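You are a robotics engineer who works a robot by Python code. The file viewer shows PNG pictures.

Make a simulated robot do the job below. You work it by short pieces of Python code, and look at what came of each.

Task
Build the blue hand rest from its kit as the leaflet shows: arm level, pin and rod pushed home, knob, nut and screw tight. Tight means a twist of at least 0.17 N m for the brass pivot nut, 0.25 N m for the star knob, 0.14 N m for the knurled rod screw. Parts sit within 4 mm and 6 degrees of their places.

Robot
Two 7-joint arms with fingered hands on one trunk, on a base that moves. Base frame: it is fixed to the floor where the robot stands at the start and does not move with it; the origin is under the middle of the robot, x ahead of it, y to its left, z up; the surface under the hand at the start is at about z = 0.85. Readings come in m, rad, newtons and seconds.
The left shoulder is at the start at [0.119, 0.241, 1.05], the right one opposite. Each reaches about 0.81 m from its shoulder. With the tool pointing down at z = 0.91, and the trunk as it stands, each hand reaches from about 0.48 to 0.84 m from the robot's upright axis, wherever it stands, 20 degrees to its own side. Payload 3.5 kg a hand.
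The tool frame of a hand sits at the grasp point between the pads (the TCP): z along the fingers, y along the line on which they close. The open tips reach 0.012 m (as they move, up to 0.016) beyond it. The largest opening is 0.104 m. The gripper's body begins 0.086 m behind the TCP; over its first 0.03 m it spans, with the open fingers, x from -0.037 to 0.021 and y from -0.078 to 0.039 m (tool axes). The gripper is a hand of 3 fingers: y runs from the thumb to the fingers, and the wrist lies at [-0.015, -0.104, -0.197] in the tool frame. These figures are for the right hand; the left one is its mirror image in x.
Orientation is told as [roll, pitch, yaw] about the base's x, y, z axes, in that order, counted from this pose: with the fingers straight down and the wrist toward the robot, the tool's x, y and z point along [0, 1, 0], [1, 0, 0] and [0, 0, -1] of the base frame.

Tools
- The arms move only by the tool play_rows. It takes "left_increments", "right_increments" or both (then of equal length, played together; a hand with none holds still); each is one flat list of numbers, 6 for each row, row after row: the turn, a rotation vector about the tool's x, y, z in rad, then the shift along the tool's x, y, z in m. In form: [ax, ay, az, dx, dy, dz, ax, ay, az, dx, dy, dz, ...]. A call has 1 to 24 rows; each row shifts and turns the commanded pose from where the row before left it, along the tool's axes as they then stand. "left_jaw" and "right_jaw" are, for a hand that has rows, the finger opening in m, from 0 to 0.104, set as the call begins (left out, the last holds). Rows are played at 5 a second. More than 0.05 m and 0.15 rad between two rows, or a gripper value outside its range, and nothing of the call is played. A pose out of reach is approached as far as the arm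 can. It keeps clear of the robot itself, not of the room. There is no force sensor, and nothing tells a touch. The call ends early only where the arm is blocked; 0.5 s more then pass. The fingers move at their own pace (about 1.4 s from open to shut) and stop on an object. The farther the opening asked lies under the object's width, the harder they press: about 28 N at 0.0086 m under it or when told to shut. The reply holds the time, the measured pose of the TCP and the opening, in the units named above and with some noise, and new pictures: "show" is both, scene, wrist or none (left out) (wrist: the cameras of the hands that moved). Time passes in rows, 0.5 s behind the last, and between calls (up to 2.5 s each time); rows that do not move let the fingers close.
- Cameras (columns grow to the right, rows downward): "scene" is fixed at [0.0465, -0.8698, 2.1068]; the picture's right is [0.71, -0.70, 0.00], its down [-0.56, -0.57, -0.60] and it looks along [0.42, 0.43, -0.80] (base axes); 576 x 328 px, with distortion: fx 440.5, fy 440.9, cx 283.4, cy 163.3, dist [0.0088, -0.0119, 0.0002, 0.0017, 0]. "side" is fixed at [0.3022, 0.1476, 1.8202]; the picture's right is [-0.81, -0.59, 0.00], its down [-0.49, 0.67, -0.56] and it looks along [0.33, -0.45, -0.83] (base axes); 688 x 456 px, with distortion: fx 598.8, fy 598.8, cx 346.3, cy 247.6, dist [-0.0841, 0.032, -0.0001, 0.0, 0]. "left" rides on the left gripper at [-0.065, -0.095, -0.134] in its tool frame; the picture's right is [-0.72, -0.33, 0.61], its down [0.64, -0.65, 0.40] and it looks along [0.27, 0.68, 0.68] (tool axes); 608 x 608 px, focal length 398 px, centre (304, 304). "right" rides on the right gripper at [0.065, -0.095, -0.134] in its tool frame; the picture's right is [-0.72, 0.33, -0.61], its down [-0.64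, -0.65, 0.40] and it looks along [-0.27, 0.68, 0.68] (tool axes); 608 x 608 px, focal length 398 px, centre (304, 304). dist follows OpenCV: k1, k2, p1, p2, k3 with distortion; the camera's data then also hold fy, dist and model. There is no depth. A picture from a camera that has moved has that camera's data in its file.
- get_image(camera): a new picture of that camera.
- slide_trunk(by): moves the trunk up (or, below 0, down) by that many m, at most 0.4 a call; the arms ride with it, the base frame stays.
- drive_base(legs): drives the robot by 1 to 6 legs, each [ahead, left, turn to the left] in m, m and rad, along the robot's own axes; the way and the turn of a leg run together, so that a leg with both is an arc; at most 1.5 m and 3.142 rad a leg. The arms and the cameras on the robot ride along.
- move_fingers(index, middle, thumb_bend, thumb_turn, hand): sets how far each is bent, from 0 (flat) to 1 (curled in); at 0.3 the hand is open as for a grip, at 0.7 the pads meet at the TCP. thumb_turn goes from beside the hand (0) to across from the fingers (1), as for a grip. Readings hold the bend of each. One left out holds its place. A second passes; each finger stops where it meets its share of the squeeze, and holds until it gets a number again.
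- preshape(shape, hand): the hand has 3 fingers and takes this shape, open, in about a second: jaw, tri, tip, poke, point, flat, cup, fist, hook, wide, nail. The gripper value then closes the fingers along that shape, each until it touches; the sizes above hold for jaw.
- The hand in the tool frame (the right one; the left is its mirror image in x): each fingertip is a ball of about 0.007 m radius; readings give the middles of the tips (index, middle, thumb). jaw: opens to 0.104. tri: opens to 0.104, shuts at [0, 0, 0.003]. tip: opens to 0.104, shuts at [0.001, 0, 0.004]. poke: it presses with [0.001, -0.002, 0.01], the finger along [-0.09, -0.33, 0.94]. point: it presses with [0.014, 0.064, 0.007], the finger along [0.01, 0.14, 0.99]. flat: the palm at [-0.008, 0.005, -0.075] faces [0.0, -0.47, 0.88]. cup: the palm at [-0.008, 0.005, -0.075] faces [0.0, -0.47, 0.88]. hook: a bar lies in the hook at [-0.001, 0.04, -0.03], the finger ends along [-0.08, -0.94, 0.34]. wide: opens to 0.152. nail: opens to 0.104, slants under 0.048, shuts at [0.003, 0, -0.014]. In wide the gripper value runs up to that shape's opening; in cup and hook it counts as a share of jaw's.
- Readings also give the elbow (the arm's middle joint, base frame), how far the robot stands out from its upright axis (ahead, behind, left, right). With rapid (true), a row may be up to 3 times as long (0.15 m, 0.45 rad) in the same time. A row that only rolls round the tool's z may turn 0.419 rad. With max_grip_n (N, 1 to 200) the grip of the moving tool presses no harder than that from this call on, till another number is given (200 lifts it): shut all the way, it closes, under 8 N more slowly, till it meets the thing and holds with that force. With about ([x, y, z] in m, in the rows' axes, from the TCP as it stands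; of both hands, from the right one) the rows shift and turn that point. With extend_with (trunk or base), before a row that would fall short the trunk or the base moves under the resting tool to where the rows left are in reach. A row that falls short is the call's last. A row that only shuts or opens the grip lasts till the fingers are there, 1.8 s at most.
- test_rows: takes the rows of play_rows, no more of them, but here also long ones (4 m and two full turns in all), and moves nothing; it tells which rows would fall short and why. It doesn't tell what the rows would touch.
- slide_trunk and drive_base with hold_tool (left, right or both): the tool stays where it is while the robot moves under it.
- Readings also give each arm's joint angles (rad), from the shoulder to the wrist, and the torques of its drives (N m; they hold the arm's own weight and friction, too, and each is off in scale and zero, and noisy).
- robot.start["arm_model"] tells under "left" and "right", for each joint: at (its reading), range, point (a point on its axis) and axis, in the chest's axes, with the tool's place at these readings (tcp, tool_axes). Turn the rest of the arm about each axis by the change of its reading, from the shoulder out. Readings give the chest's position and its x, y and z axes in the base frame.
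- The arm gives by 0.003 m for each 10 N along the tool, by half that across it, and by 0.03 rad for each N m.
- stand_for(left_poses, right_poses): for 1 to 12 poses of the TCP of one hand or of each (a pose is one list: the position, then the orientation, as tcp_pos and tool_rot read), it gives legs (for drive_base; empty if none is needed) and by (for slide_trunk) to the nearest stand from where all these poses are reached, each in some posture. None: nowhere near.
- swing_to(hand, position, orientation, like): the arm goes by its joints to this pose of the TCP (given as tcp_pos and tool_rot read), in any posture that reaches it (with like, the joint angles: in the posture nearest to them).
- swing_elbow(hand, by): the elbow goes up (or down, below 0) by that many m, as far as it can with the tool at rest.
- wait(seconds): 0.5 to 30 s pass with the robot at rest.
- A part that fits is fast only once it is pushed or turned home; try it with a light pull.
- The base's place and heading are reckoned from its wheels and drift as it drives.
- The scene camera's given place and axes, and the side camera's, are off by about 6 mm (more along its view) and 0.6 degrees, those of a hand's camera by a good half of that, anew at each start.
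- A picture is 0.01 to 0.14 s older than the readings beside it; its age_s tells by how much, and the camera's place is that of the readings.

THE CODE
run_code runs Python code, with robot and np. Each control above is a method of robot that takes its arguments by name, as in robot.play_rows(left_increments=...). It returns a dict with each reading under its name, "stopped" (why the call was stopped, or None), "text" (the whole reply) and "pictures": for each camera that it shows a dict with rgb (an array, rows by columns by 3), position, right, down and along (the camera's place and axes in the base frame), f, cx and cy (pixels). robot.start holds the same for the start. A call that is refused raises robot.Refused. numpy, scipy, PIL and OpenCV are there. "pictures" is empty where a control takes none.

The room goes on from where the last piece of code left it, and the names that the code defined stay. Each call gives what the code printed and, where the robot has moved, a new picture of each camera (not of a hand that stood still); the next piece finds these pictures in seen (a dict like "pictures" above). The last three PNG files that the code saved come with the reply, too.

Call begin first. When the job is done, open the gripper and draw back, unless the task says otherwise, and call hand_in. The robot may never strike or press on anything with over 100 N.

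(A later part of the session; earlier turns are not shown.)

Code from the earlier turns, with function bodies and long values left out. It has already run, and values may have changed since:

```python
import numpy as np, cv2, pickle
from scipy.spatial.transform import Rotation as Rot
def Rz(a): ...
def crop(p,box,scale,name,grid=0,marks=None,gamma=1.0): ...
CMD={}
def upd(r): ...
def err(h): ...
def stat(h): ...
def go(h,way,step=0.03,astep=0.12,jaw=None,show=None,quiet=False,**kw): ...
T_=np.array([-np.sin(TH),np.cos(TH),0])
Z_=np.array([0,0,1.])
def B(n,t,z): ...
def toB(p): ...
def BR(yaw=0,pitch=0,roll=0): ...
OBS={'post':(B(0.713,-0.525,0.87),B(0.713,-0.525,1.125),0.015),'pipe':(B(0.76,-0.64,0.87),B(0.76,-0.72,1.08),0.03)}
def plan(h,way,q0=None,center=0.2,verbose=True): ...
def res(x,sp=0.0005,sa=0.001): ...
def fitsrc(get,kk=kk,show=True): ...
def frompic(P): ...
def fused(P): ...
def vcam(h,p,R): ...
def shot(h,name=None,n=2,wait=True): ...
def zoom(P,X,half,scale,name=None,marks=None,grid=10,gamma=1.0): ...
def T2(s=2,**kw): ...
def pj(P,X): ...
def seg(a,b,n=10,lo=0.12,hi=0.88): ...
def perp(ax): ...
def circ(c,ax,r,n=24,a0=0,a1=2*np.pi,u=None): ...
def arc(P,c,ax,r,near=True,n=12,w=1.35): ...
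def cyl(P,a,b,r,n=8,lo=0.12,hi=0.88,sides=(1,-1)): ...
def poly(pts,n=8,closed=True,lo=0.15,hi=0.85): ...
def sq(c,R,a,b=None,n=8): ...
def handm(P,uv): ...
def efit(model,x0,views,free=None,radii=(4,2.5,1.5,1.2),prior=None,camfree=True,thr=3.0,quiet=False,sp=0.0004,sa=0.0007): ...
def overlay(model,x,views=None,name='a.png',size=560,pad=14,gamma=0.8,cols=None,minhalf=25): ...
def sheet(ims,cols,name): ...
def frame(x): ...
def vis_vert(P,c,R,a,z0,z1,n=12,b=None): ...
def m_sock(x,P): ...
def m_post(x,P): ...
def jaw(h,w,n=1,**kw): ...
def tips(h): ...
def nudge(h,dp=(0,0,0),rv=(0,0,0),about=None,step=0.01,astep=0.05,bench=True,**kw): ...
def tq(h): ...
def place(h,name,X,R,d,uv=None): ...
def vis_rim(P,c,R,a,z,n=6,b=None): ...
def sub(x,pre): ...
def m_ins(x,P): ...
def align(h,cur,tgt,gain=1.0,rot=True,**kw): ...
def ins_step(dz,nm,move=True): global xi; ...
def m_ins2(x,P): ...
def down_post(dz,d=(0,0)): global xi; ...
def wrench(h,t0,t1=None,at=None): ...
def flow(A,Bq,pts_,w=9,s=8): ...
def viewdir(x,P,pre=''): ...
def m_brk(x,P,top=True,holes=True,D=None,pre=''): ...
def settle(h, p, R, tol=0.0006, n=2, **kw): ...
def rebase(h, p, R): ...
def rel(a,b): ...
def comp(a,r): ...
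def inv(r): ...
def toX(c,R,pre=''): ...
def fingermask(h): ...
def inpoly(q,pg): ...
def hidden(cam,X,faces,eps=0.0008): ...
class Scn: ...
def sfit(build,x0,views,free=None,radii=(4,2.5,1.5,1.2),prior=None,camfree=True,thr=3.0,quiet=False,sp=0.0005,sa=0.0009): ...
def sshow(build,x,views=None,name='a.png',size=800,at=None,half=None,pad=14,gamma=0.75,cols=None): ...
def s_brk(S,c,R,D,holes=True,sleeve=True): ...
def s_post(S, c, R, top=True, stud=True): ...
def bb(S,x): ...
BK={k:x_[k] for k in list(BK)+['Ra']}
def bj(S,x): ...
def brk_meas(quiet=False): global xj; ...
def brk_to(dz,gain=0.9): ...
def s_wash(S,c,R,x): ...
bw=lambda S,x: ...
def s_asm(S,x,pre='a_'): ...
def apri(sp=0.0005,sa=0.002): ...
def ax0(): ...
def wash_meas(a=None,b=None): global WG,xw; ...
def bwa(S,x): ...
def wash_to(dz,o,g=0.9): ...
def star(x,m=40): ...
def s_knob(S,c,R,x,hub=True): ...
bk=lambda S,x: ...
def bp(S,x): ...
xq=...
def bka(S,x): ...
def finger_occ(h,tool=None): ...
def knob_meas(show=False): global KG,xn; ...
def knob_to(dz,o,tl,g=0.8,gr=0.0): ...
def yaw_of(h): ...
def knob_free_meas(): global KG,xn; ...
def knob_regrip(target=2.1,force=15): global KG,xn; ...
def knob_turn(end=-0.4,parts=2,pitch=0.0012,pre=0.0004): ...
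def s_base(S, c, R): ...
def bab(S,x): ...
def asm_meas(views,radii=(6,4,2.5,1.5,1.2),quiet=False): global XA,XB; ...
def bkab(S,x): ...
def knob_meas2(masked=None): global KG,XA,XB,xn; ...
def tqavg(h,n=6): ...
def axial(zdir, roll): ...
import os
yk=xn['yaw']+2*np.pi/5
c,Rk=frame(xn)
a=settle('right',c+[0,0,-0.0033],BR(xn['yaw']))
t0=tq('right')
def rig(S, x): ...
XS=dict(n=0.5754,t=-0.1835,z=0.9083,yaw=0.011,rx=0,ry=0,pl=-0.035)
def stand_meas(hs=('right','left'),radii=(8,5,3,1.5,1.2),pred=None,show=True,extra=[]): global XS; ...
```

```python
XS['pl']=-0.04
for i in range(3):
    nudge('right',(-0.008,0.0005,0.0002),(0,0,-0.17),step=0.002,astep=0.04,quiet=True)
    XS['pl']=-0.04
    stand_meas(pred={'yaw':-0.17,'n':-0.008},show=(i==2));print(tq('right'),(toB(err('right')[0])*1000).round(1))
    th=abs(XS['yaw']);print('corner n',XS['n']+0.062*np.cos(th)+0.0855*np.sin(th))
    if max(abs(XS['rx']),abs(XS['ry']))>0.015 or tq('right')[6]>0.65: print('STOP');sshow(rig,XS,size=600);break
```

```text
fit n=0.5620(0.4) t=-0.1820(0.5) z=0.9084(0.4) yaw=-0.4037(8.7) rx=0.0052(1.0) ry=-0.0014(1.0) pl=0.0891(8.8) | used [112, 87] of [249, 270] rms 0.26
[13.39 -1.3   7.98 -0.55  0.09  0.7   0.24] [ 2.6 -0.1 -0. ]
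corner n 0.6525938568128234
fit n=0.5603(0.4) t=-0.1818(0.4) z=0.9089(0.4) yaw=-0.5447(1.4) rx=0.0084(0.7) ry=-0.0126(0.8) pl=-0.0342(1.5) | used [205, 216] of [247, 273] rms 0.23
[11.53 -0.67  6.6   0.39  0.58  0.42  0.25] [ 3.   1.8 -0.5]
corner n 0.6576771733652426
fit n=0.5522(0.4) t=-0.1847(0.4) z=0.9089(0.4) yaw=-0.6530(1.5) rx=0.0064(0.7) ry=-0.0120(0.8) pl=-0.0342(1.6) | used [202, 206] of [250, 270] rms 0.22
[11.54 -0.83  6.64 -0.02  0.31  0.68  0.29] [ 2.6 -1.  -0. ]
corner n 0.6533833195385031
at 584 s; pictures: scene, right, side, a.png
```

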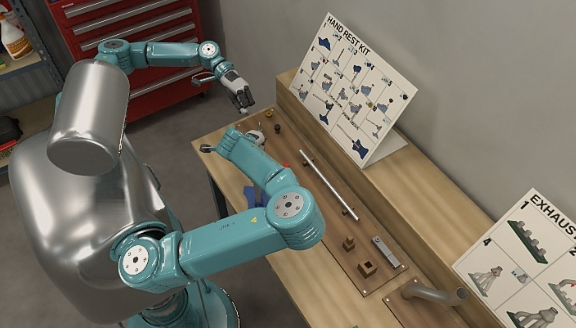

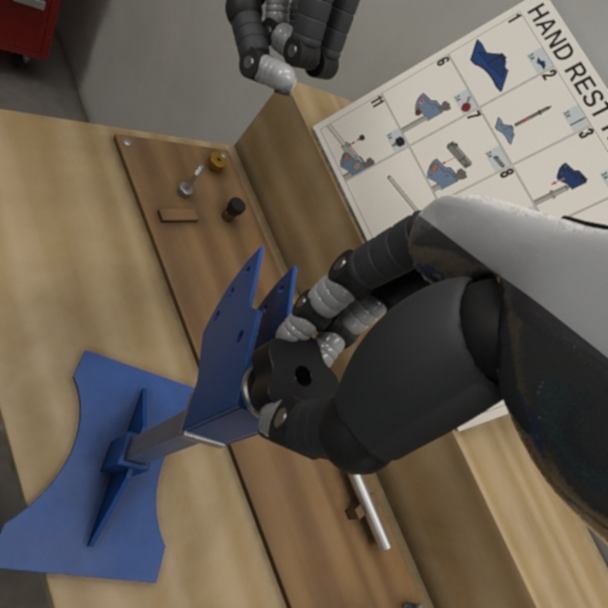

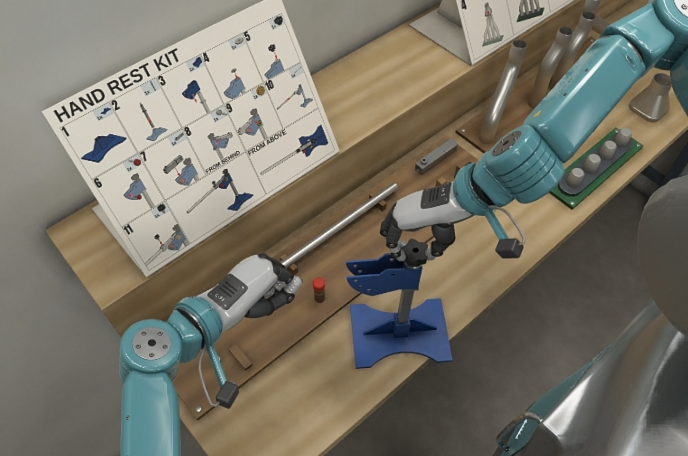

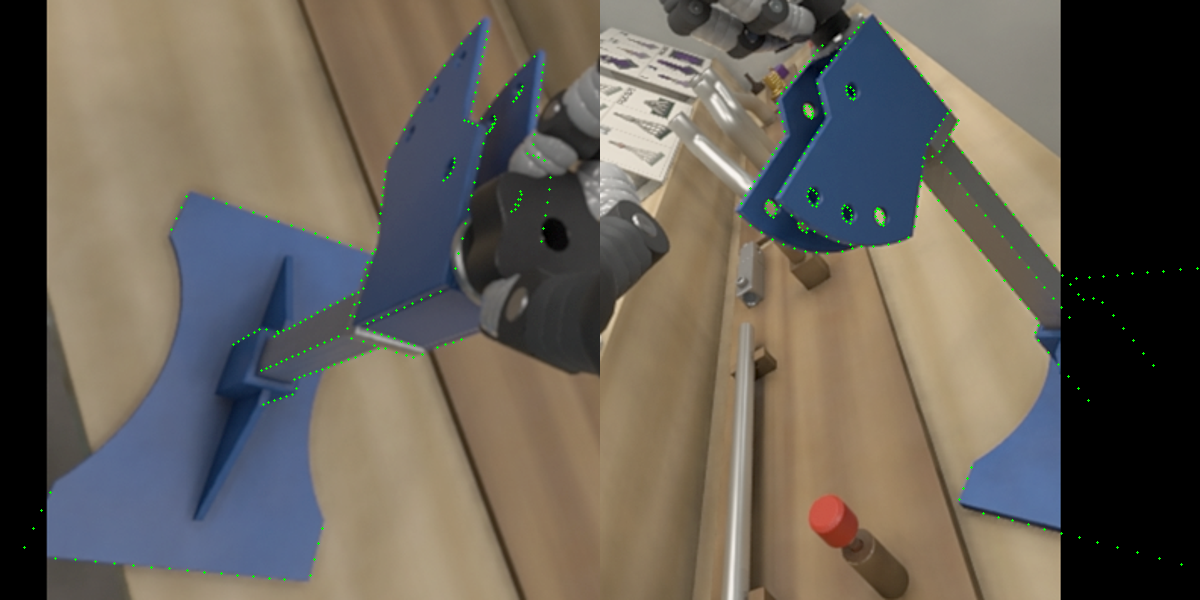

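```python
def turn_step(dy,dn,show=False):
    nudge('right',(dn,0,0),(0,0,dy),step=0.0015,astep=0.035,quiet=True)
    XS['pl']=-0.035
    stand_meas(pred={'yaw':dy,'n':dn},show=show);print(tq('right'),(toB(err('right')[0])*1000).round(1))
    th=abs(XS['yaw']);print('corner n',XS['n']+0.062*np.cos(th)+0.0855*np.sin(th))
    return max(abs(XS['rx']),abs(XS['ry']))<0.025 and tq('right')[6]<0.65
for dy,dn in[(-0.13,-0.006),(-0.17,0),(-0.2,0.0)]:
    if not turn_step(dy,dn): print('STOP');break
sshow(rig,XS,size=600)
```

```text
fit n=0.5427(0.4) t=-0.1853(0.4) z=0.9088(0.4) yaw=-0.7931(1.6) rx=-0.0003(0.7) ry=-0.0051(0.8) pl=-0.0376(1.7) | used [197, 187] of [249, 262] rms 0.23
[12.28 -0.88  7.51 -0.65 -0.16  0.62  0.27] [ 2.1 -0.3  0.1]
corner n 0.6471211556039735
fit n=0.5402(0.4) t=-0.1837(0.4) z=0.9078(0.4) yaw=-0.8767(1.6) rx=-0.0003(0.7) ry=0.0058(1.0) pl=-0.0878(2.1) | used [144, 144] of [256, 253] rms 0.25
[12.16  1.33  6.02 -3.11 -0.78 -0.34  0.38] [0.5 1.2 0.3]
corner n 0.6455674133798803
fit n=0.5404(0.4) t=-0.1836(0.4) z=0.9086(0.4) yaw=-1.0545(1.6) rx=-0.0002(0.7) ry=-0.0004(0.9) pl=-0.0563(1.7) | used [222, 168] of [274, 247] rms 0.23
[11.9   0.48  5.74 -1.8  -0.44 -0.46  0.44] [1.  0.5 1.1]
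corner n 0.6454086246162157
at 589 s; pictures: scene, right, side, a.png
```

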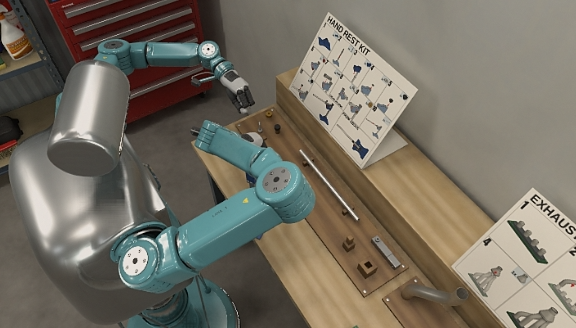

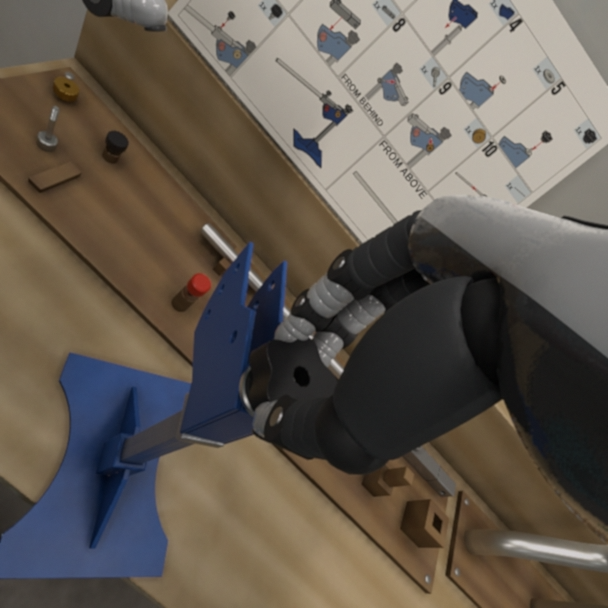

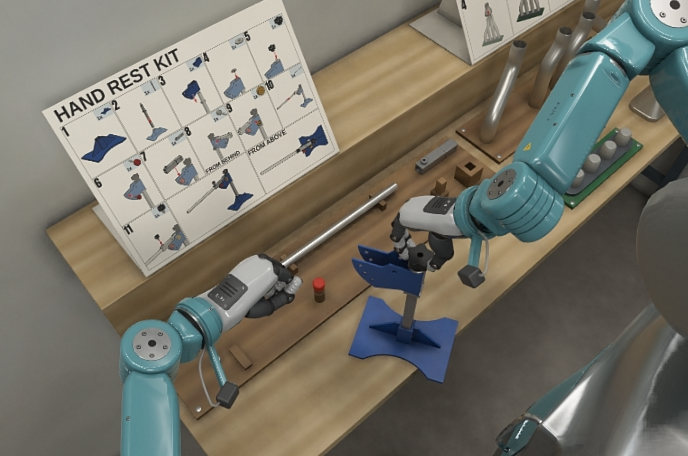

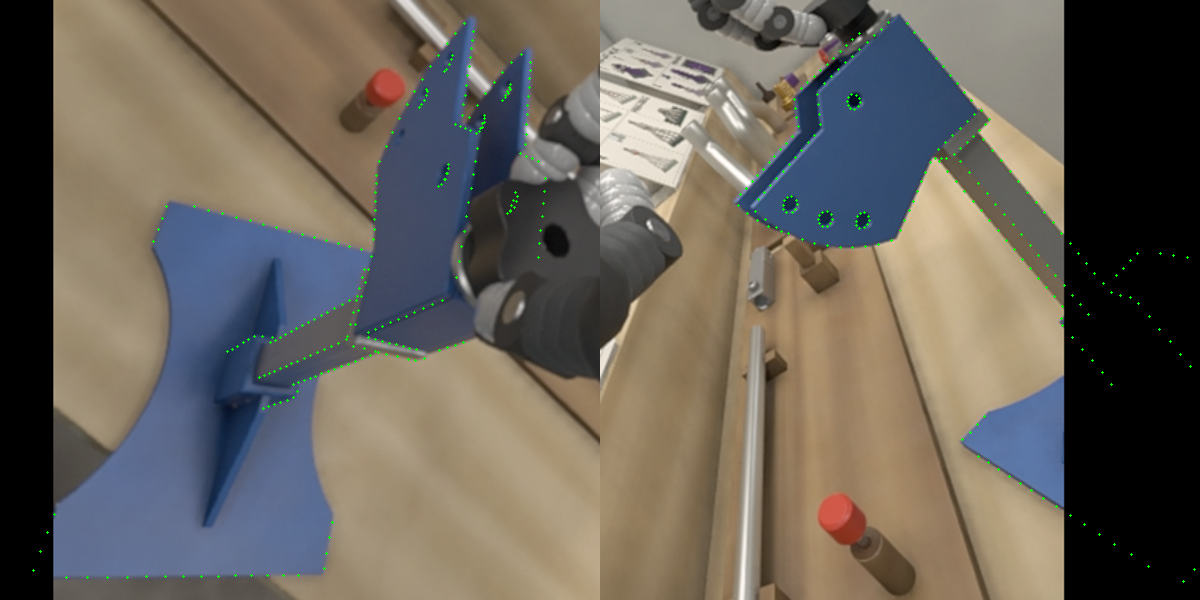

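```python
def turn_step(dy,dn,show=False):
    nudge('right',(dn,0,0),(0,0,dy),step=0.0015,astep=0.035,quiet=True)
    XS['pl']=-0.05
    stand_meas(pred={'yaw':dy,'n':dn*0.8},show=show);print(tq('right'),(toB(err('right')[0])*1000).round(1))
    th=abs(XS['yaw']);print('corner n',XS['n']+0.062*abs(np.cos(th))+0.0855*np.sin(th))
    return max(abs(XS['rx']),abs(XS['ry']))<0.025 and tq('right')[6]<0.65
for dy,dn in[(-0.16,0.006),(-0.16,0.007),(-0.13,0.007)]:
    if not turn_step(dy,dn): print('STOP');break
sshow(rig,XS,size=600);stat('right')
```

```text
fit n=0.5450(0.4) t=-0.1833(0.4) z=0.9081(0.4) yaw=-1.2557(1.6) rx=0.0002(0.7) ry=-0.0006(0.9) pl=-0.0586(1.6) | used [204, 176] of [250, 247] rms 0.24
[12.19  1.63  5.2  -2.17 -0.49 -0.88  0.4 ] [ 0.   0.7 -0.6]
corner n 0.6454837856711034
fit n=0.5517(0.4) t=-0.1815(0.4) z=0.9085(0.4) yaw=-1.4338(1.5) rx=-0.0005(0.7) ry=0.0005(0.9) pl=-0.0561(1.5) | used [210, 184] of [250, 249] rms 0.25
[12.48  1.65  5.44 -2.46 -0.71 -1.04  0.32] [-0.5  0.8 -0.2]
corner n 0.6448516899680106
fit n=0.5579(0.4) t=-0.1813(0.4) z=0.9087(0.4) yaw=-1.5305(1.4) rx=-0.0020(0.7) ry=0.0024(0.9) pl=-0.0467(1.5) | used [216, 210] of [256, 271] rms 0.23
[13.04  2.84  4.81 -2.69 -0.8  -1.27  0.24] [-0.8  1.   0.1]
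corner n 0.645781945758816
right t 595.0 p [ 0.5072 -0.2949  1.1211] rpy [ 0.004  0.002 -0.54 ] w 0.0212 err mm [-0.5  1.1  0.1] mrad [ 7. -1. 12.] q [2.026, 0.14, -1.838, 1.993, 1.3, -1.581, 2.175]
at 595 s; pictures: scene, right, side, a.png
```

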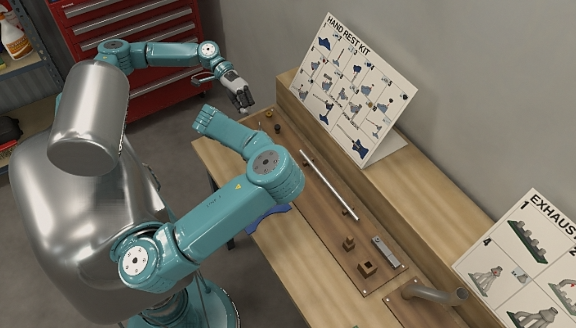

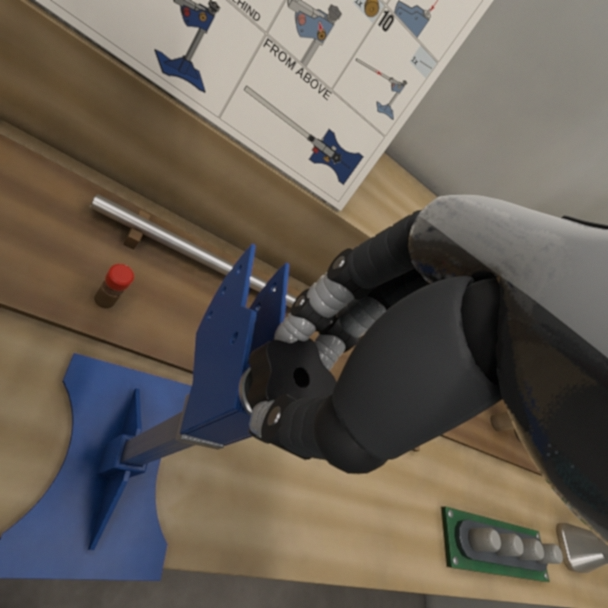

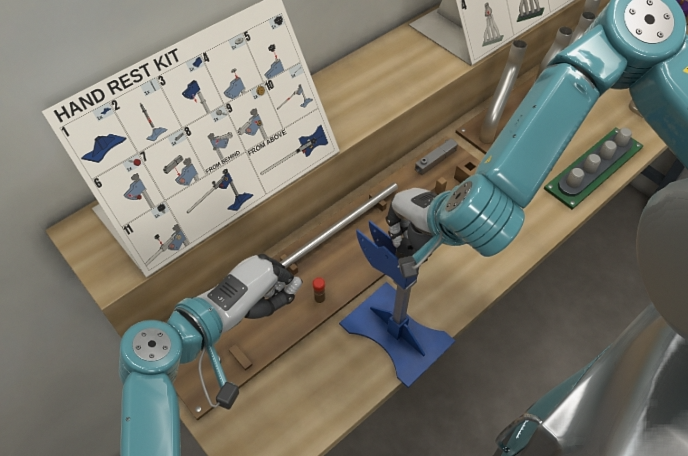

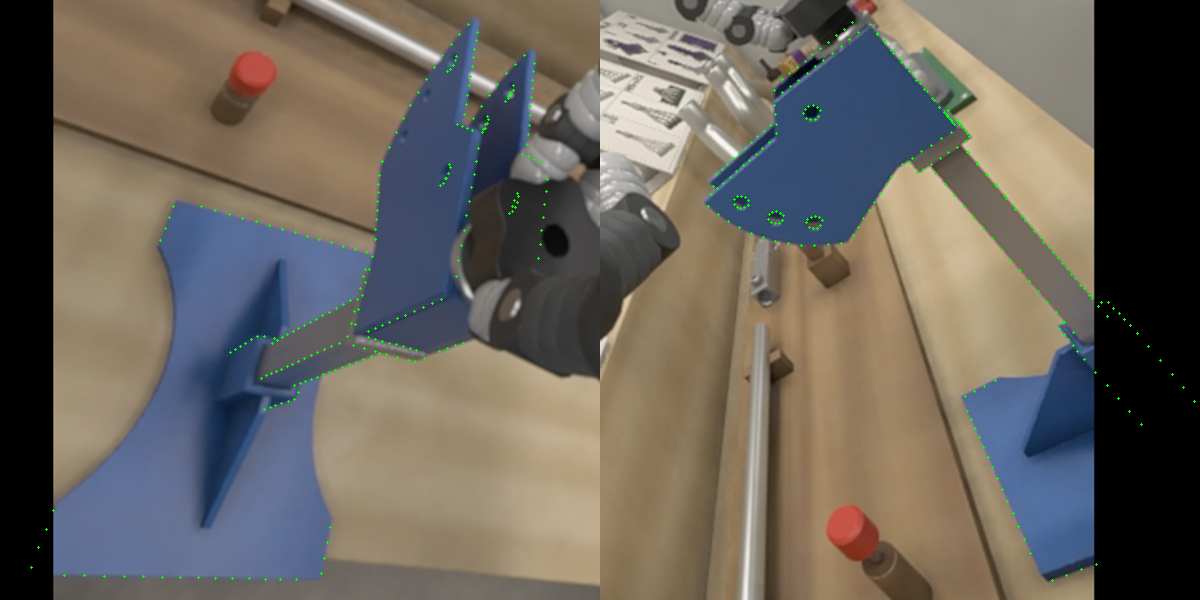

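```python
nudge('right',(0,0,0),(0,0,0.07),quiet=True)
jaw('right',0.058,4,max_grip_n=200);tips('right')
nudge('right',(0,0,0.05),step=0.015)
stand_meas()
a=shot('right','r0')
```

```text
tri w 0.0586 [[0.0089, 0.0363, 0.0037], [-0.0088, 0.0358, 0.0047], [-0.0001, -0.0378, 0.0029]] [0.47, 0.48, 0.47, 1.0]
right t 599.1 p [ 0.5097 -0.2947  1.1718] rpy [ 0.003 -0.004 -0.484] w 0.0586 err mm [2.  1.3 0.8] mrad [ 3. -6. -2.] q [2.117, 0.183, -1.759, 1.983, 1.388, -1.59, 2.046]
fit n=0.5581(0.4) t=-0.1808(0.4) z=0.9087(0.4) yaw=-1.5331(1.6) rx=-0.0042(0.7) ry=-0.0031(0.9) pl=-0.0327(1.8) | used [212, 190] of [246, 253] rms 0.21
at 600 s; pictures: scene, right, side, a.png
```

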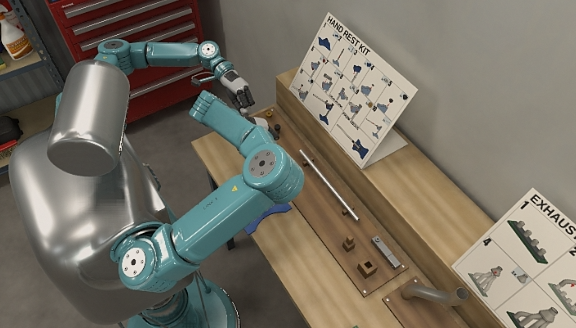

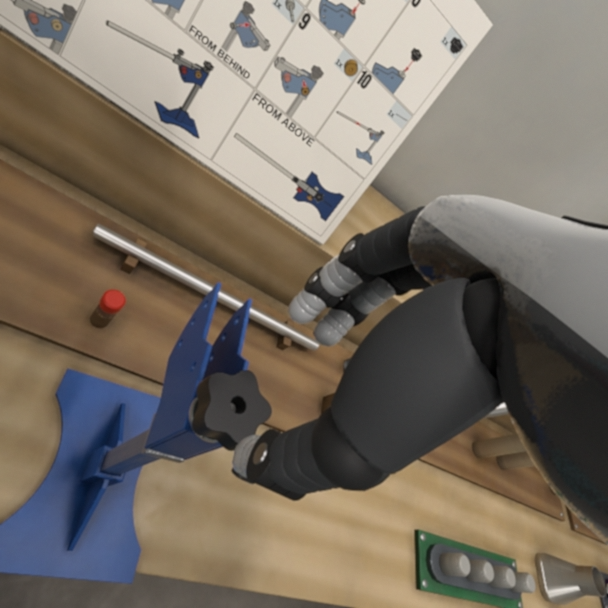

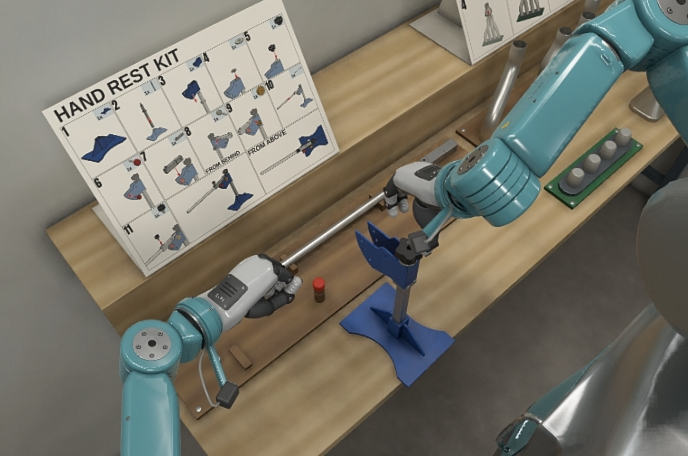

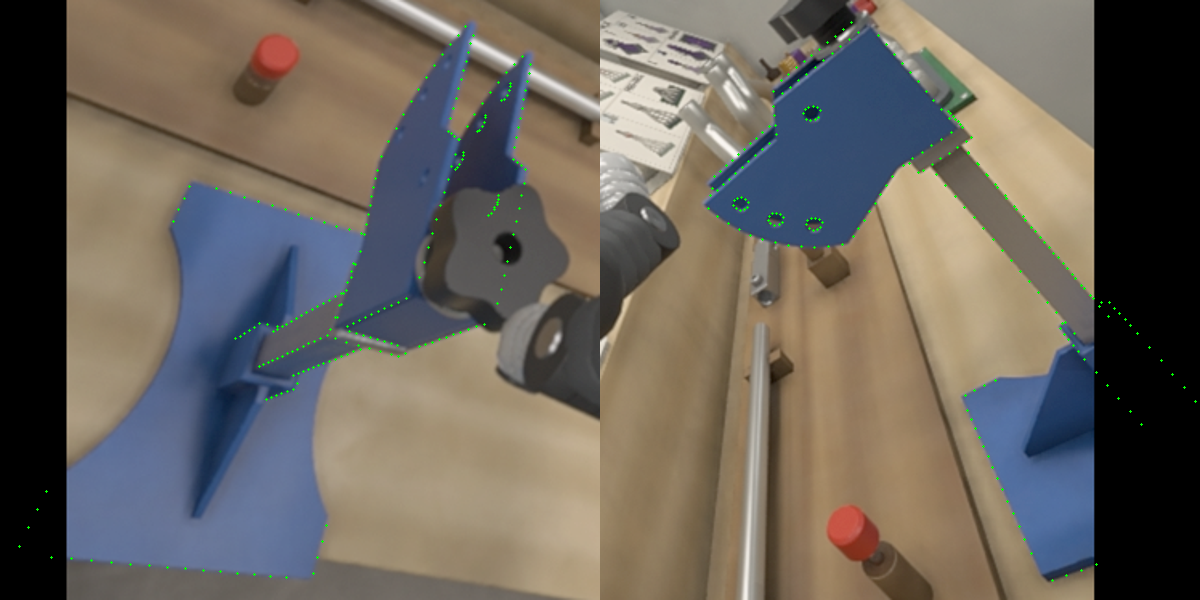

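```python
def stand_frames(x=None):
    x=x or XS;c,R=frame(x);return (c,R),(c+R@[0,0,0.1884],R@Rz(x['pl']))
def upd_obs():
    (c,R),(ca,Ra)=stand_frames()
    OBS['post']=(c-[0,0,0.05],ca+[0,0,0.02],0.018);OBS['brk']=(ca+Ra@[0,0,-0.03],ca+Ra@[0,0.08,-0.035],0.035)
upd_obs()
(cb,Rb),(ca,Ra)=stand_frames();XA=toX(ca,Ra);print(XA)
print('front dir',toB(-Ra[:,0]))
H_top=ca+Ra@[0,BK['ya'],BK['za']];H_piv=ca+Ra@[0,BK['yp'],BK['zp']];print(toB(H_top),toB(H_piv))
for rl in(0.4,0.8,1.2):
    print('right roll',rl);plan('right',[(B(0.58,-0.30,1.19),BR(0.5)),(B(0.63,-0.29,1.08),axial(T_,rl)),(B(0.635,-0.21,1.05),None)])
pp,Rp=frame(xq)
for yw,rl in[(-0.8,0.8),(-1.2,0.8),(-1.2,0.3),(-0.8,0.0)]:
    print('left',yw,rl);plan('left',[(B(0.68,-0.06,1.05),BR(yw)),(pp+[0,0,0.05],None),(pp,None),(pp+[0,0,0.06],None),(B(0.66,-0.05,1.05),None),(B(0.642,-0.08,1.067),axial(-T_,rl)),(B(0.642,-0.155,1.067),None)])
```

```text
{'n': np.float64(0.5588512357757699), 't': np.float64(-0.18016989907405426), 'z': np.float64(1.0971139057647121), 'rx': np.float64(-0.004097142676339094), 'ry': np.float64(-0.0032044513628364246), 'yaw': np.float64(-1.5658273708671788)}
front dir [-0.005   1.     -0.0032]
[ 0.6423 -0.1799  1.067 ] [ 0.589  -0.1801  1.0816]
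right roll 0.4
 plan [ 0.58 -0.3   1.19] clear 0.094 palm-post margin 0.31 err 0.0000 [ 1.84  0.86 -1.46  2.18  1.34 -1.28  0.88]
 plan [ 0.63 -0.29  1.08] clear 0.121 palm-brk margin 0.36 err 0.0000 [ 0.43  0.87 -0.62  1.87  1.75 -0.44  1.02]
 plan [ 0.635 -0.21   1.05 ] clear 0.039 palm-brk margin 0.66 err 0.0000 [ 0.48  0.65 -0.76  1.81  1.35 -0.39  1.28]
right roll 0.8
 plan [ 0.58 -0.3   1.19] clear 0.094 palm-post margin 0.31 err 0.0000 [ 1.84  0.86 -1.46  2.18  1.34 -1.28  0.88]
 plan [ 0.63 -0.29  1.08] clear 0.123 palm-brk margin 0.38 err 0.0000 [ 0.64  0.94 -0.79  1.87  1.68 -0.63  1.55]
 plan [ 0.635 -0.21   1.05 ] clear 0.040 palm-brk margin 0.66 err 0.0000 [ 0.63  0.69 -0.82  1.82  1.32 -0.64  1.75]
right roll 1.2
 plan [ 0.58 -0.3   1.19] clear 0.094 palm-post margin 0.31 err 0.0000 [ 1.84  0.86 -1.46  2.18  1.34 -1.28  0.88]
 plan [ 0.63 -0.29  1.08] clear 0.126 palm-brk margin 0.40 err 0.0000 [ 0.79  0.9  -0.84  1.78  1.77 -0.93  1.84]
 plan [ 0.635 -0.21   1.05 ] clear 0.041 palm-brk margin 0.75 err 0.0000 [ 0.77  0.68 -0.87  1.74  1.51 -0.9   2.  ]
left -0.8 0.8
 plan [ 0.68 -0.06  1.05] clear 0.096 palm-brk margin 0.76 err 0.0000 [ 1.23  0.66 -1.16  1.69  1.18 -1.11  0.15]
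 plan [ 0.7   -0.122  0.967] clear 0.023 cam-brk margin 0.83 err 0.0000 [ 1.12  0.43 -1.21  1.44  1.01 -0.98  0.13]
 plan [ 0.7   -0.122  0.917] clear 0.016 cam-brk margin 0.79 err 0.0000 [ 1.02  0.39 -1.19  1.34  0.96 -0.9   0.06]
 plan [ 0.7   -0.122  0.977] clear 0.017 cam-brk margin 0.81 err 0.0000 [ 1.11  0.42 -1.16  1.45  1.   -1.03  0.12]
 plan [ 0.66 -0.05  1.05] clear 0.046 palm-brk margin 0.73 err 0.0000 [ 1.2   0.72 -1.14  1.79  1.16 -1.12  0.18]
 plan [ 0.642 -0.08   1.067] clear 0.108 palm-brk margin 0.70 err 0.0000 [ 0.54  0.75 -0.61  1.81  1.5  -0.78  1.57]
 plan [ 0.642 -0.155  1.067] clear 0.037 palm-brk margin 0.69 err 0.0000 [ 0.56  0.54 -0.65  1.83  1.2  -0.82  1.77]
left -1.2 0.8
 plan [ 0.68 -0.06  1.05] clear 0.104 palm-brk margin 0.79 err 0.0000 [ 1.24  0.6  -1.1   1.49  1.49 -1.17 -0.45]
 plan [ 0.7   -0.122  0.967] clear 0.037 palm-brk margin 0.77 err 0.0000 [ 1.13  0.37 -1.14  1.23  1.36 -1.04 -0.53]
 plan [ 0.7   -0.122  0.917] clear 0.042 palm-brk margin 0.72 err 0.0000 [ 1.05  0.32 -1.11  1.12  1.33 -0.99 -0.64]
 plan [ 0.7   -0.122  0.977] clear 0.037 palm-brk margin 0.75 err 0.0000 [ 1.13  0.37 -1.09  1.25  1.34 -1.08 -0.52]
 plan [ 0.66 -0.05  1.05] clear 0.056 palm-brk margin 0.83 err 0.0000 [ 1.2   0.67 -1.08  1.6   1.48 -1.18 -0.41]
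 plan [ 0.642 -0.08   1.067] clear 0.111 palm-brk margin 0.70 err 0.0000 [ 0.49  0.69 -0.51  1.81  1.45 -0.85  1.56]
 plan [ 0.642 -0.155  1.067] clear 0.037 palm-brk margin 0.69 err 0.0000 [ 0.53  0.5  -0.59  1.83  1.18 -0.87  1.75]
left -1.2 0.3
 plan [ 0.68 -0.06  1.05] clear 0.104 palm-brk margin 0.79 err 0.0000 [ 1.24  0.6  -1.1   1.49  1.49 -1.17 -0.45]
 plan [ 0.7   -0.122  0.967] clear 0.037 palm-brk margin 0.77 err 0.0000 [ 1.13  0.37 -1.14  1.23  1.36 -1.04 -0.53]
 plan [ 0.7   -0.122  0.917] clear 0.042 palm-brk margin 0.72 err 0.0000 [ 1.05  0.32 -1.11  1.12  1.33 -0.99 -0.64]
 plan [ 0.7   -0.122  0.977] clear 0.037 palm-brk margin 0.75 err 0.0000 [ 1.13  0.37 -1.09  1.25  1.34 -1.08 -0.52]
 plan [ 0.66 -0.05  1.05] clear 0.056 palm-brk margin 0.83 err 0.0000 [ 1.2   0.67 -1.08  1.6   1.48 -1.18 -0.41]
 plan [ 0.642 -0.08   1.067] clear 0.110 palm-brk margin 0.72 err 0.0000 [ 0.26  0.47 -0.26  1.79  1.48 -0.75  0.88]
 plan [ 0.642 -0.155  1.067] clear 0.035 palm-brk margin 0.71 err 0.0000 [ 0.33  0.38 -0.44  1.81  1.23 -0.63  1.08]
left -0.8 0.0
 plan [ 0.68 -0.06  1.05] clear 0.096 palm-brk margin 0.76 err 0.0000 [ 1.23  0.66 -1.16  1.69  1.18 -1.11  0.15]
 plan [ 0.7   -0.122  0.967] clear 0.023 cam-brk margin 0.83 err 0.0000 [ 1.12  0.43 -1.21  1.44  1.01 -0.98  0.13]
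 plan [ 0.7   -0.122  0.917] clear 0.016 cam-brk margin 0.79 err 0.0000 [ 1.02  0.39 -1.19  1.34  0.96 -0.9   0.06]
 plan [ 0.7   -0.122  0.977] clear 0.017 cam-brk margin 0.81 err 0.0000 [ 1.11  0.42 -1.16  1.45  1.   -1.03  0.12]
 plan [ 0.66 -0.05  1.05] clear 0.046 palm-brk margin 0.73 err 0.0000 [ 1.2   0.72 -1.14  1.79  1.16 -1.12  0.18]
 plan [ 0.642 -0.08   1.067] clear 0.109 palm-brk margin 0.74 err 0.0000 [ 0.21  0.34 -0.16  1.71  1.69 -0.75  0.33]
 plan [ 0.642 -0.155  1.067] clear 0.035 palm-brk margin 0.67 err 0.0000 [ 0.26  0.27 -0.34  1.72  1.52 -0.59  0.44]
at 600 s; pictures: none, as the robot has not moved
```

```python
CMD['right']=shot('right')['tool']
go('right',[(B(0.58,-0.30,1.19),BR(0.5)),(B(0.63,-0.30,1.07),axial(T_,0.4))],step=0.03,astep=0.13)
CMD['left']=shot('left')['tool']
go('left',[(B(0.66,-0.02,1.07),BR(-1.3))],step=0.03)
upd(robot.preshape(shape='tri',hand='left'));jaw('left',0.042,5);tips('left')
go('left',[(B(0.70,-0.09,1.0),None),(pp+[0,0,0.035],None)],step=0.02)
a=shot('left','q1');a['mask']=fingermask('left');b=shot('right','q1r',wait=False);b['mask']=fingermask('right')
xq=sfit(bp,xq,[a,b],free=['n','t','z','rx','ry','tn','tt'],prior={'rx':(0.04,0.03),'ry':(-0.01,0.03),'z':(0.9173,0.0006)},radii=(5,3,2,1.2))
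sshow(bp,xq,size=600)
```

```text
right t 605.1 p [ 0.5502 -0.4276  1.0702] rpy [ 1.566  0.399 -0.211] w 0.0586 err mm [-2.1 -1.2  0.2] mrad [-5. -0.  4.] q [0.756, 1.056, -1.114, 1.85, 2.487, -0.218, 0.443]
left t 607.3 p [ 0.6405 -0.1582  1.0685] rpy [-0.005 -0.001 -1.518] w 0.096 err mm [-0.4  0.9 -1.5] mrad [-1.  5. -5.] q [1.613, 0.777, -1.632, 1.548, 1.941, -0.955, -0.667]
tri w 0.0414 [[-0.0087, 0.0278, 0.0038], [0.0086, 0.0277, 0.0041], [-0.0002, -0.0289, 0.0029]] [0.54, 0.54, 0.54, 1.0]
left t 612.7 p [ 0.6561 -0.2688  0.9494] rpy [-0.005 -0.001 -1.518] w 0.0415 err mm [-2.  -1.9 -2.9] mrad [-1.  5. -5.] q [1.393, 0.374, -1.66, 1.126, 1.881, -0.787, -0.756]
fit n=0.6986(0.6) t=-0.1220(0.6) z=0.9172(0.5) rx=0.0275(20.6) ry=-0.0084(21.7) tn=0.6977(0.9) tt=-0.1208(0.9) | used [31, 0] of [46, 48] rms 0.18
Traceback (most recent call last):
  File "code110", line 10, in <module>
    sshow(bp,xq,size=600)
    ~~~~~^^^^^^^^^^^^^^^^
ValueError: zero-size array to reduction operation minimum which has no identity
at 613 s; pictures: scene, right, left, side
```

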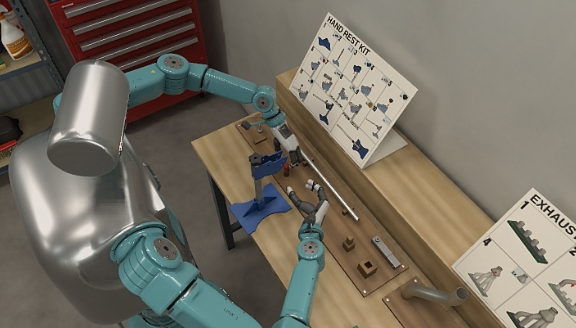

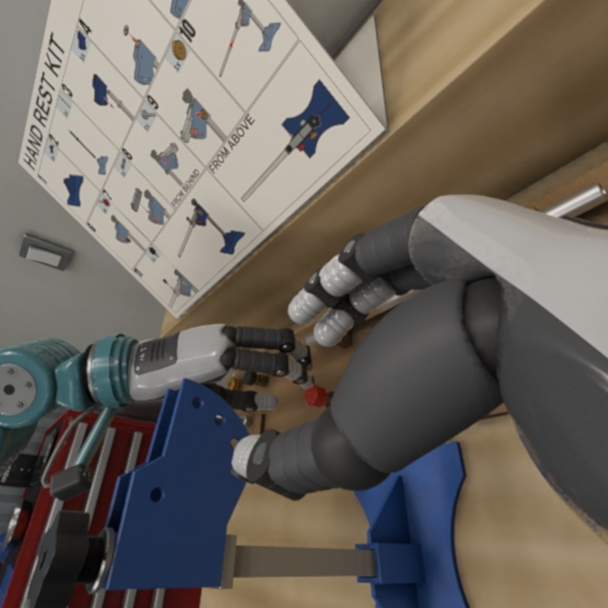

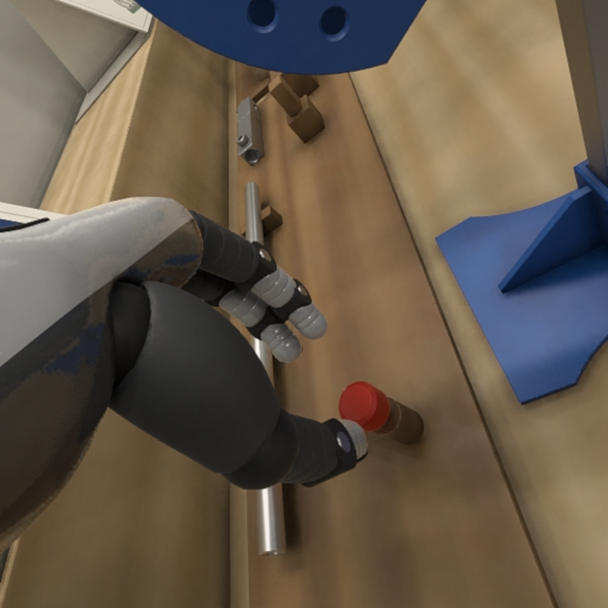

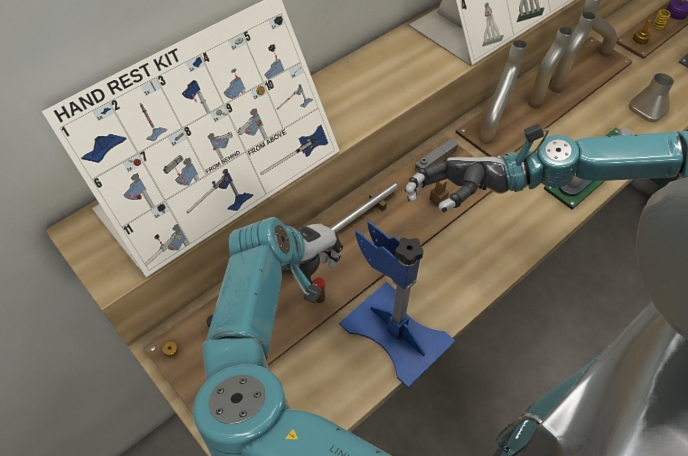

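```python
pp,Rp=frame(dict(xq,n=0.6990,t=-0.1219,z=0.9173,rx=0.035,ry=-0.01))
Rg=Rot.from_rotvec(np.cross(Z_,Rp[:,2])).as_matrix()@BR(-1.3)
pg=pp-Rp[:,2]*0.0012
align('left',a['tool'],(pg+Rp[:,2]*0.012,Rg),step=0.008)
a=settle('left',pg,Rg,n=3)
a=shot('left','q2');a['mask']=fingermask('left')
xq2=sfit(bp,xq,[a],free=['n','t','z','rx','ry','tn','tt'],prior={'rx':(0.04,0.03),'ry':(-0.01,0.03),'z':(0.9173,0.0006)},radii=(4,3,2,1.2))
print('pin in tool',rel(a['tool'],frame(xq2))[0]*1000)
sshow(bp,xq2,[a],size=700,at=pp,half=0.05)
```

```text
left t 614.1 p [ 0.6594 -0.2671  0.9301] rpy [ 0.021  0.033 -1.508] w 0.0415 err mm [ 0.5 -0.3 -0.1] mrad [-0.  2.  1.] q [1.374, 0.346, -1.684, 1.096, 1.833, -0.761, -0.735]
settled [-0.8 -0.2  1.6] [-5.6 -5.3  3.7]
fit n=0.6985(0.6) t=-0.1227(0.6) z=0.9177(0.5) rx=0.0215(20.7) ry=-0.0101(21.0) tn=0.7004(1.5) tt=-0.1240(1.4) | used [27] of [46] rms 0.16
pin in tool [0.0605 0.7942 0.017 ]
at 618 s; pictures: scene, left, side, a.png
```

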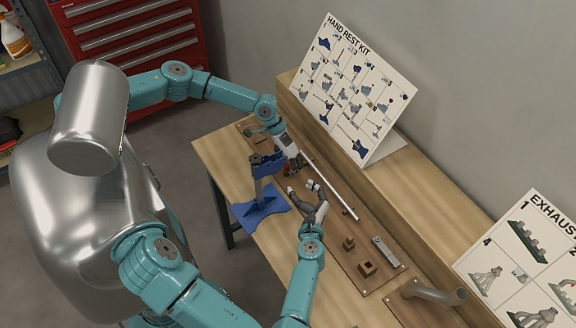

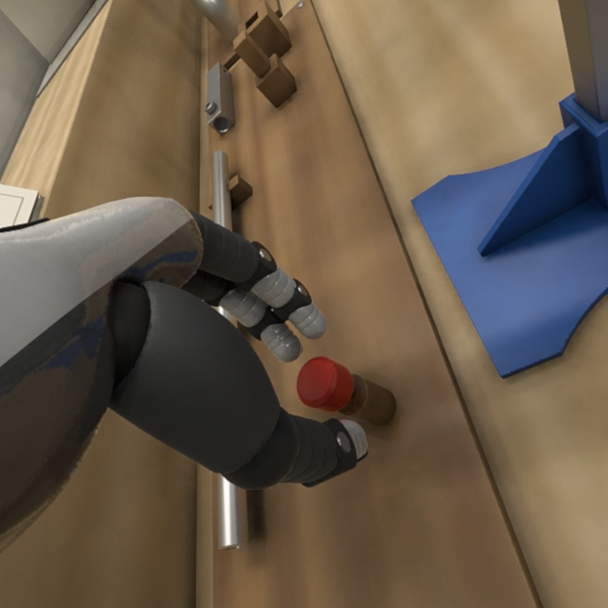

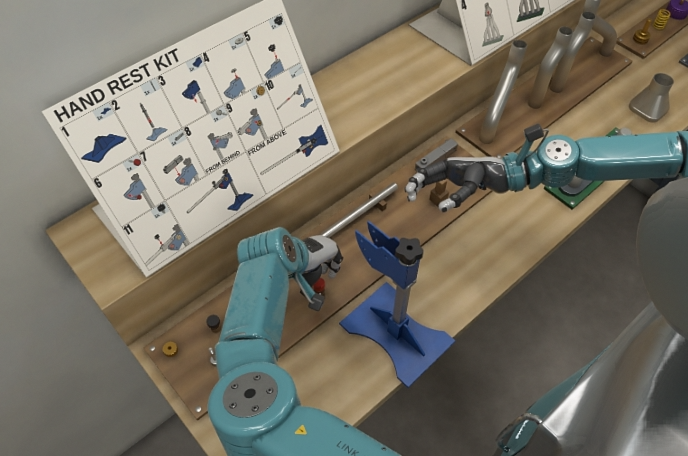

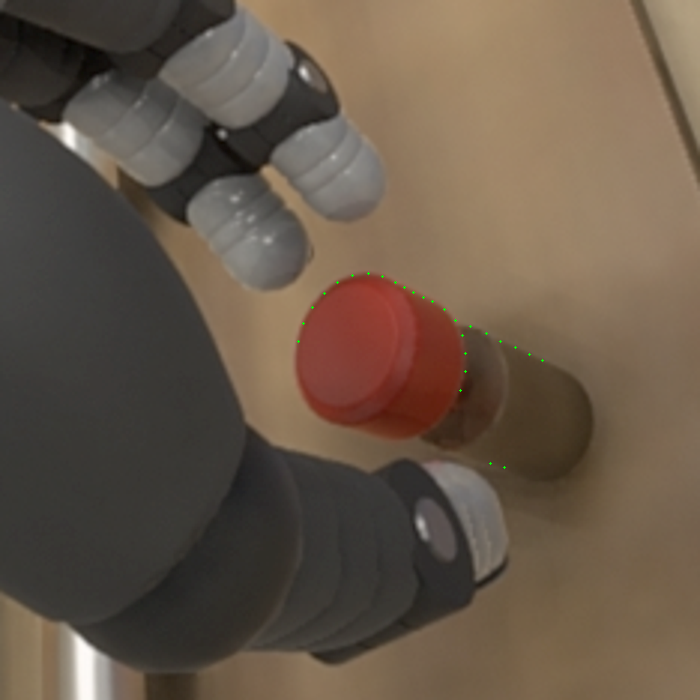

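```python
nudge('left',(0,-0.0003,-0.0022),quiet=True)
jaw('left',0.0,5,max_grip_n=15);tips('left')
a=shot('left','q3')
nudge('left',toB(Rp[:,2])*0.012,step=0.004)
b=shot('left','q4');tips('left')
sheet([crop(P,(240,280,440,480),3.5,None) for P in(a,b)],2,'a.png')
```

```text
tri w 0.0136 [[-0.0084, 0.0117, 0.0037], [0.0084, 0.0109, 0.0039], [-0.0009, -0.0174, 0.0037]] [0.66, 0.66, 0.62, 1.0]
left t 622.3 p [ 0.6564 -0.2679  0.9272] rpy [ 0.016  0.038 -1.518] w 0.0135 err mm [-1.8 -0.4 -0.2] mrad [ 1.  4. -6.] q [1.381, 0.337, -1.707, 1.084, 1.861, -0.757, -0.752]
tri w 0.0136 [[-0.0084, 0.0117, 0.0037], [0.0084, 0.0109, 0.0039], [-0.0009, -0.0174, 0.0037]] [0.66, 0.66, 0.62, 1.0]
at 623 s; pictures: scene, left, side, a.png
```

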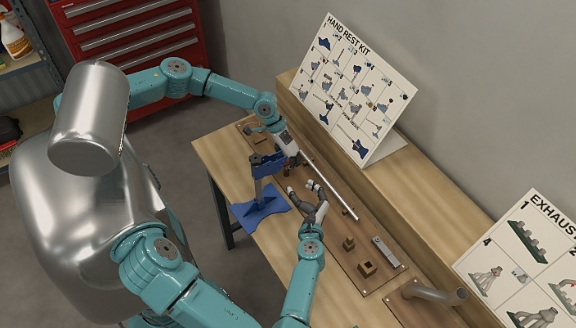

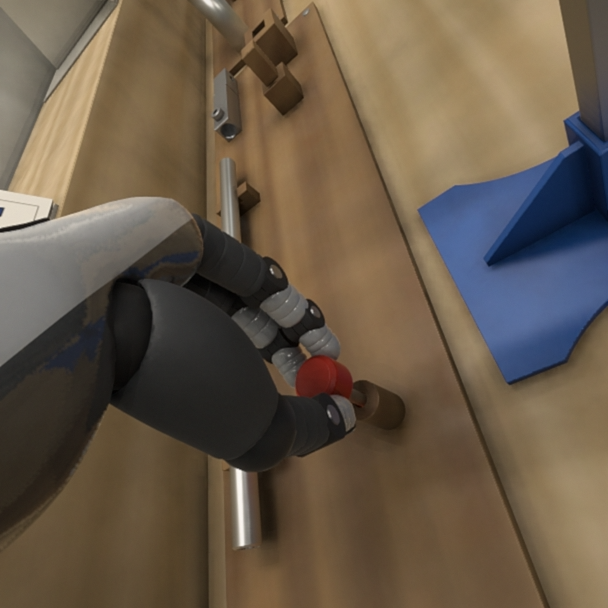

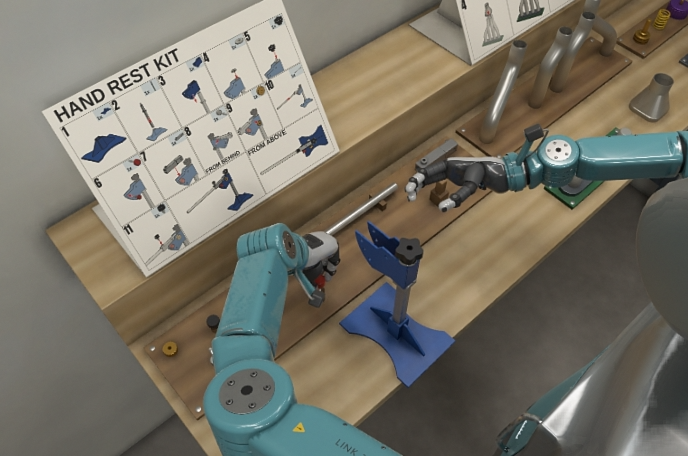

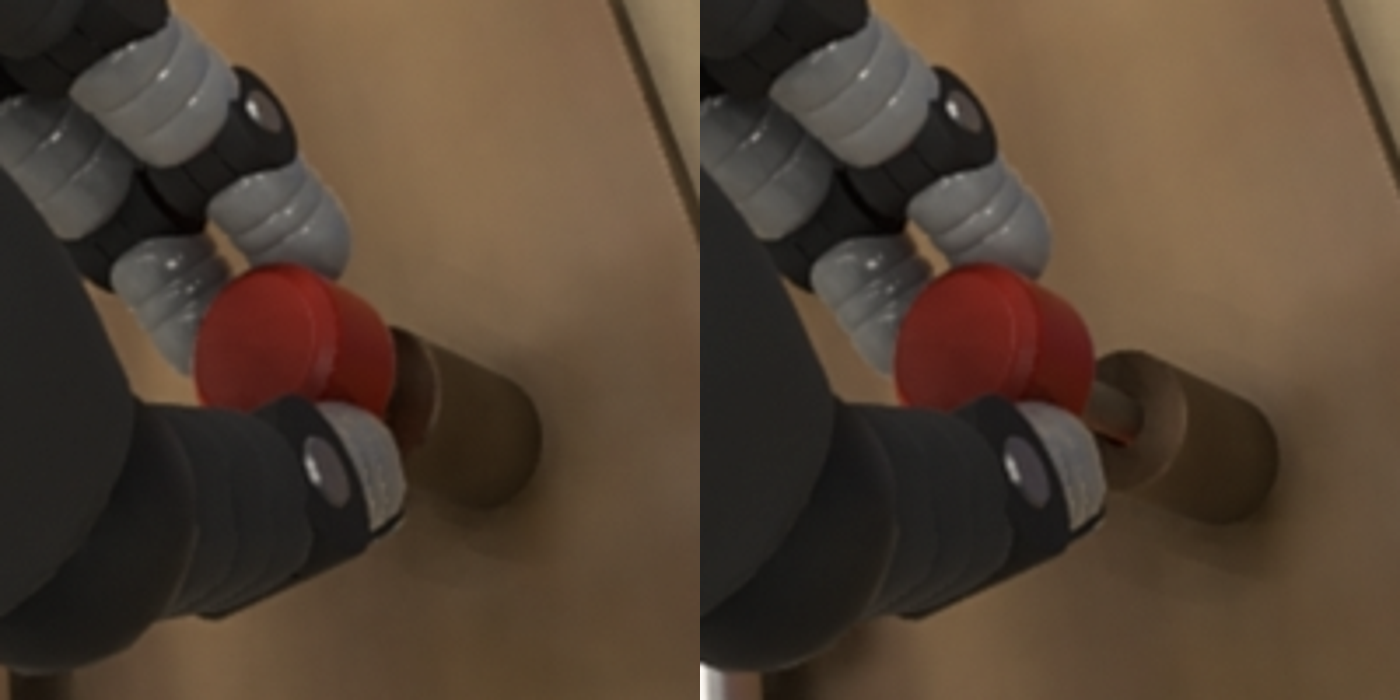

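```python
nudge('left',(0,0,0.036),step=0.008,quiet=True)
a=shot('left','q5')
go('left',[(B(0.69,-0.06,1.02),None),(B(0.66,-0.05,1.05),None),(B(0.645,-0.06,1.067),axial(-T_,0.4)),(B(0.645,-0.082,1.067),None)],step=0.025,astep=0.1)
b=shot('left','q6');c=shot('right','q6r',wait=False);tips('left')
sheet([crop(P,(240,280,440,480),3.5,None) for P in(a,b)]+[zoom(c,b['tool'][0],100,3.5,gamma=0.8)],3,'a.png')
```

```text
left t 631.8 p [ 0.6118 -0.2156  1.0666] rpy [-1.575  0.4   -0.217] w 0.0127 err mm [-1.3  0.9 -0.4] mrad [-4.  1. -2.] q [0.866, 0.953, -1.244, 1.803, 2.445, -0.136, 0.499]
tri w 0.0123 [[-0.0089, 0.0116, 0.0042], [0.0099, 0.0115, 0.0045], [-0.0015, -0.0177, 0.0031]] [0.66, 0.66, 0.63, 1.0]
at 632 s; pictures: scene, left, side
```

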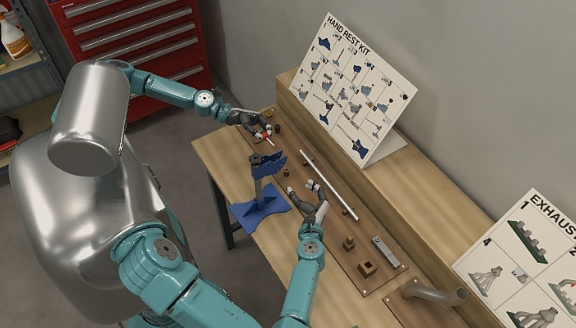

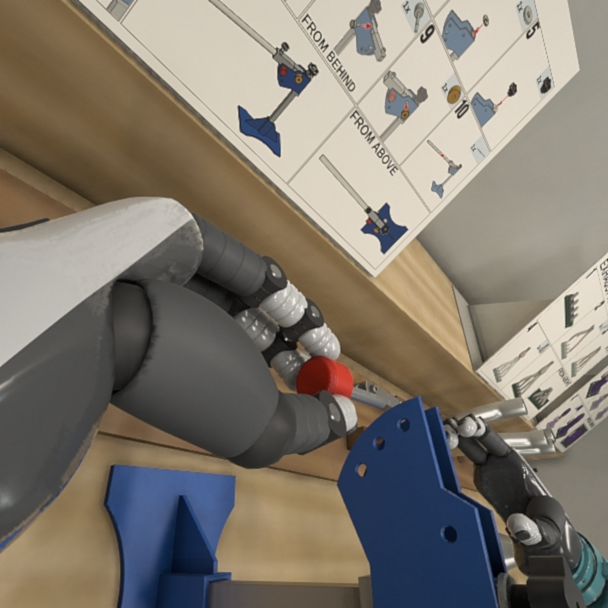

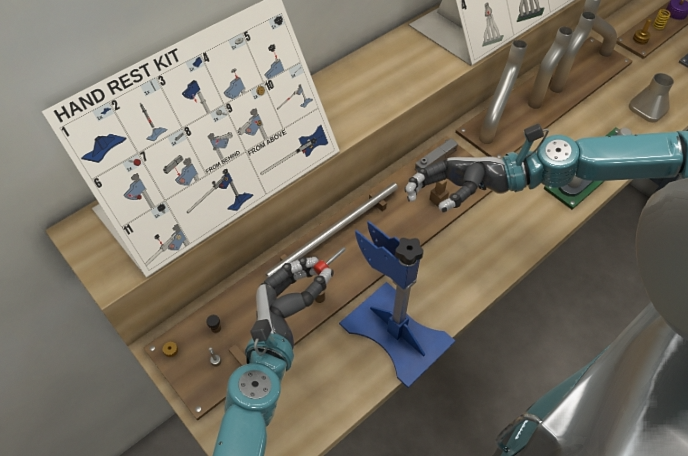

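View a.png

```text
The path a.png is not an absolute path, it should start with `/`. Maybe you meant /a.png?
```

```python
print(os.getcwd())
sheet([crop(a,(260,300,460,500),3.5,None,gamma=0.8),crop(b,(260,300,460,500),3.5,None,gamma=0.8),zoom(c,b['tool'][0],100,3.5,gamma=0.8)],2,'b.png')
```

```text
/workdir/runs/start0
at 632 s; pictures: b.png
```

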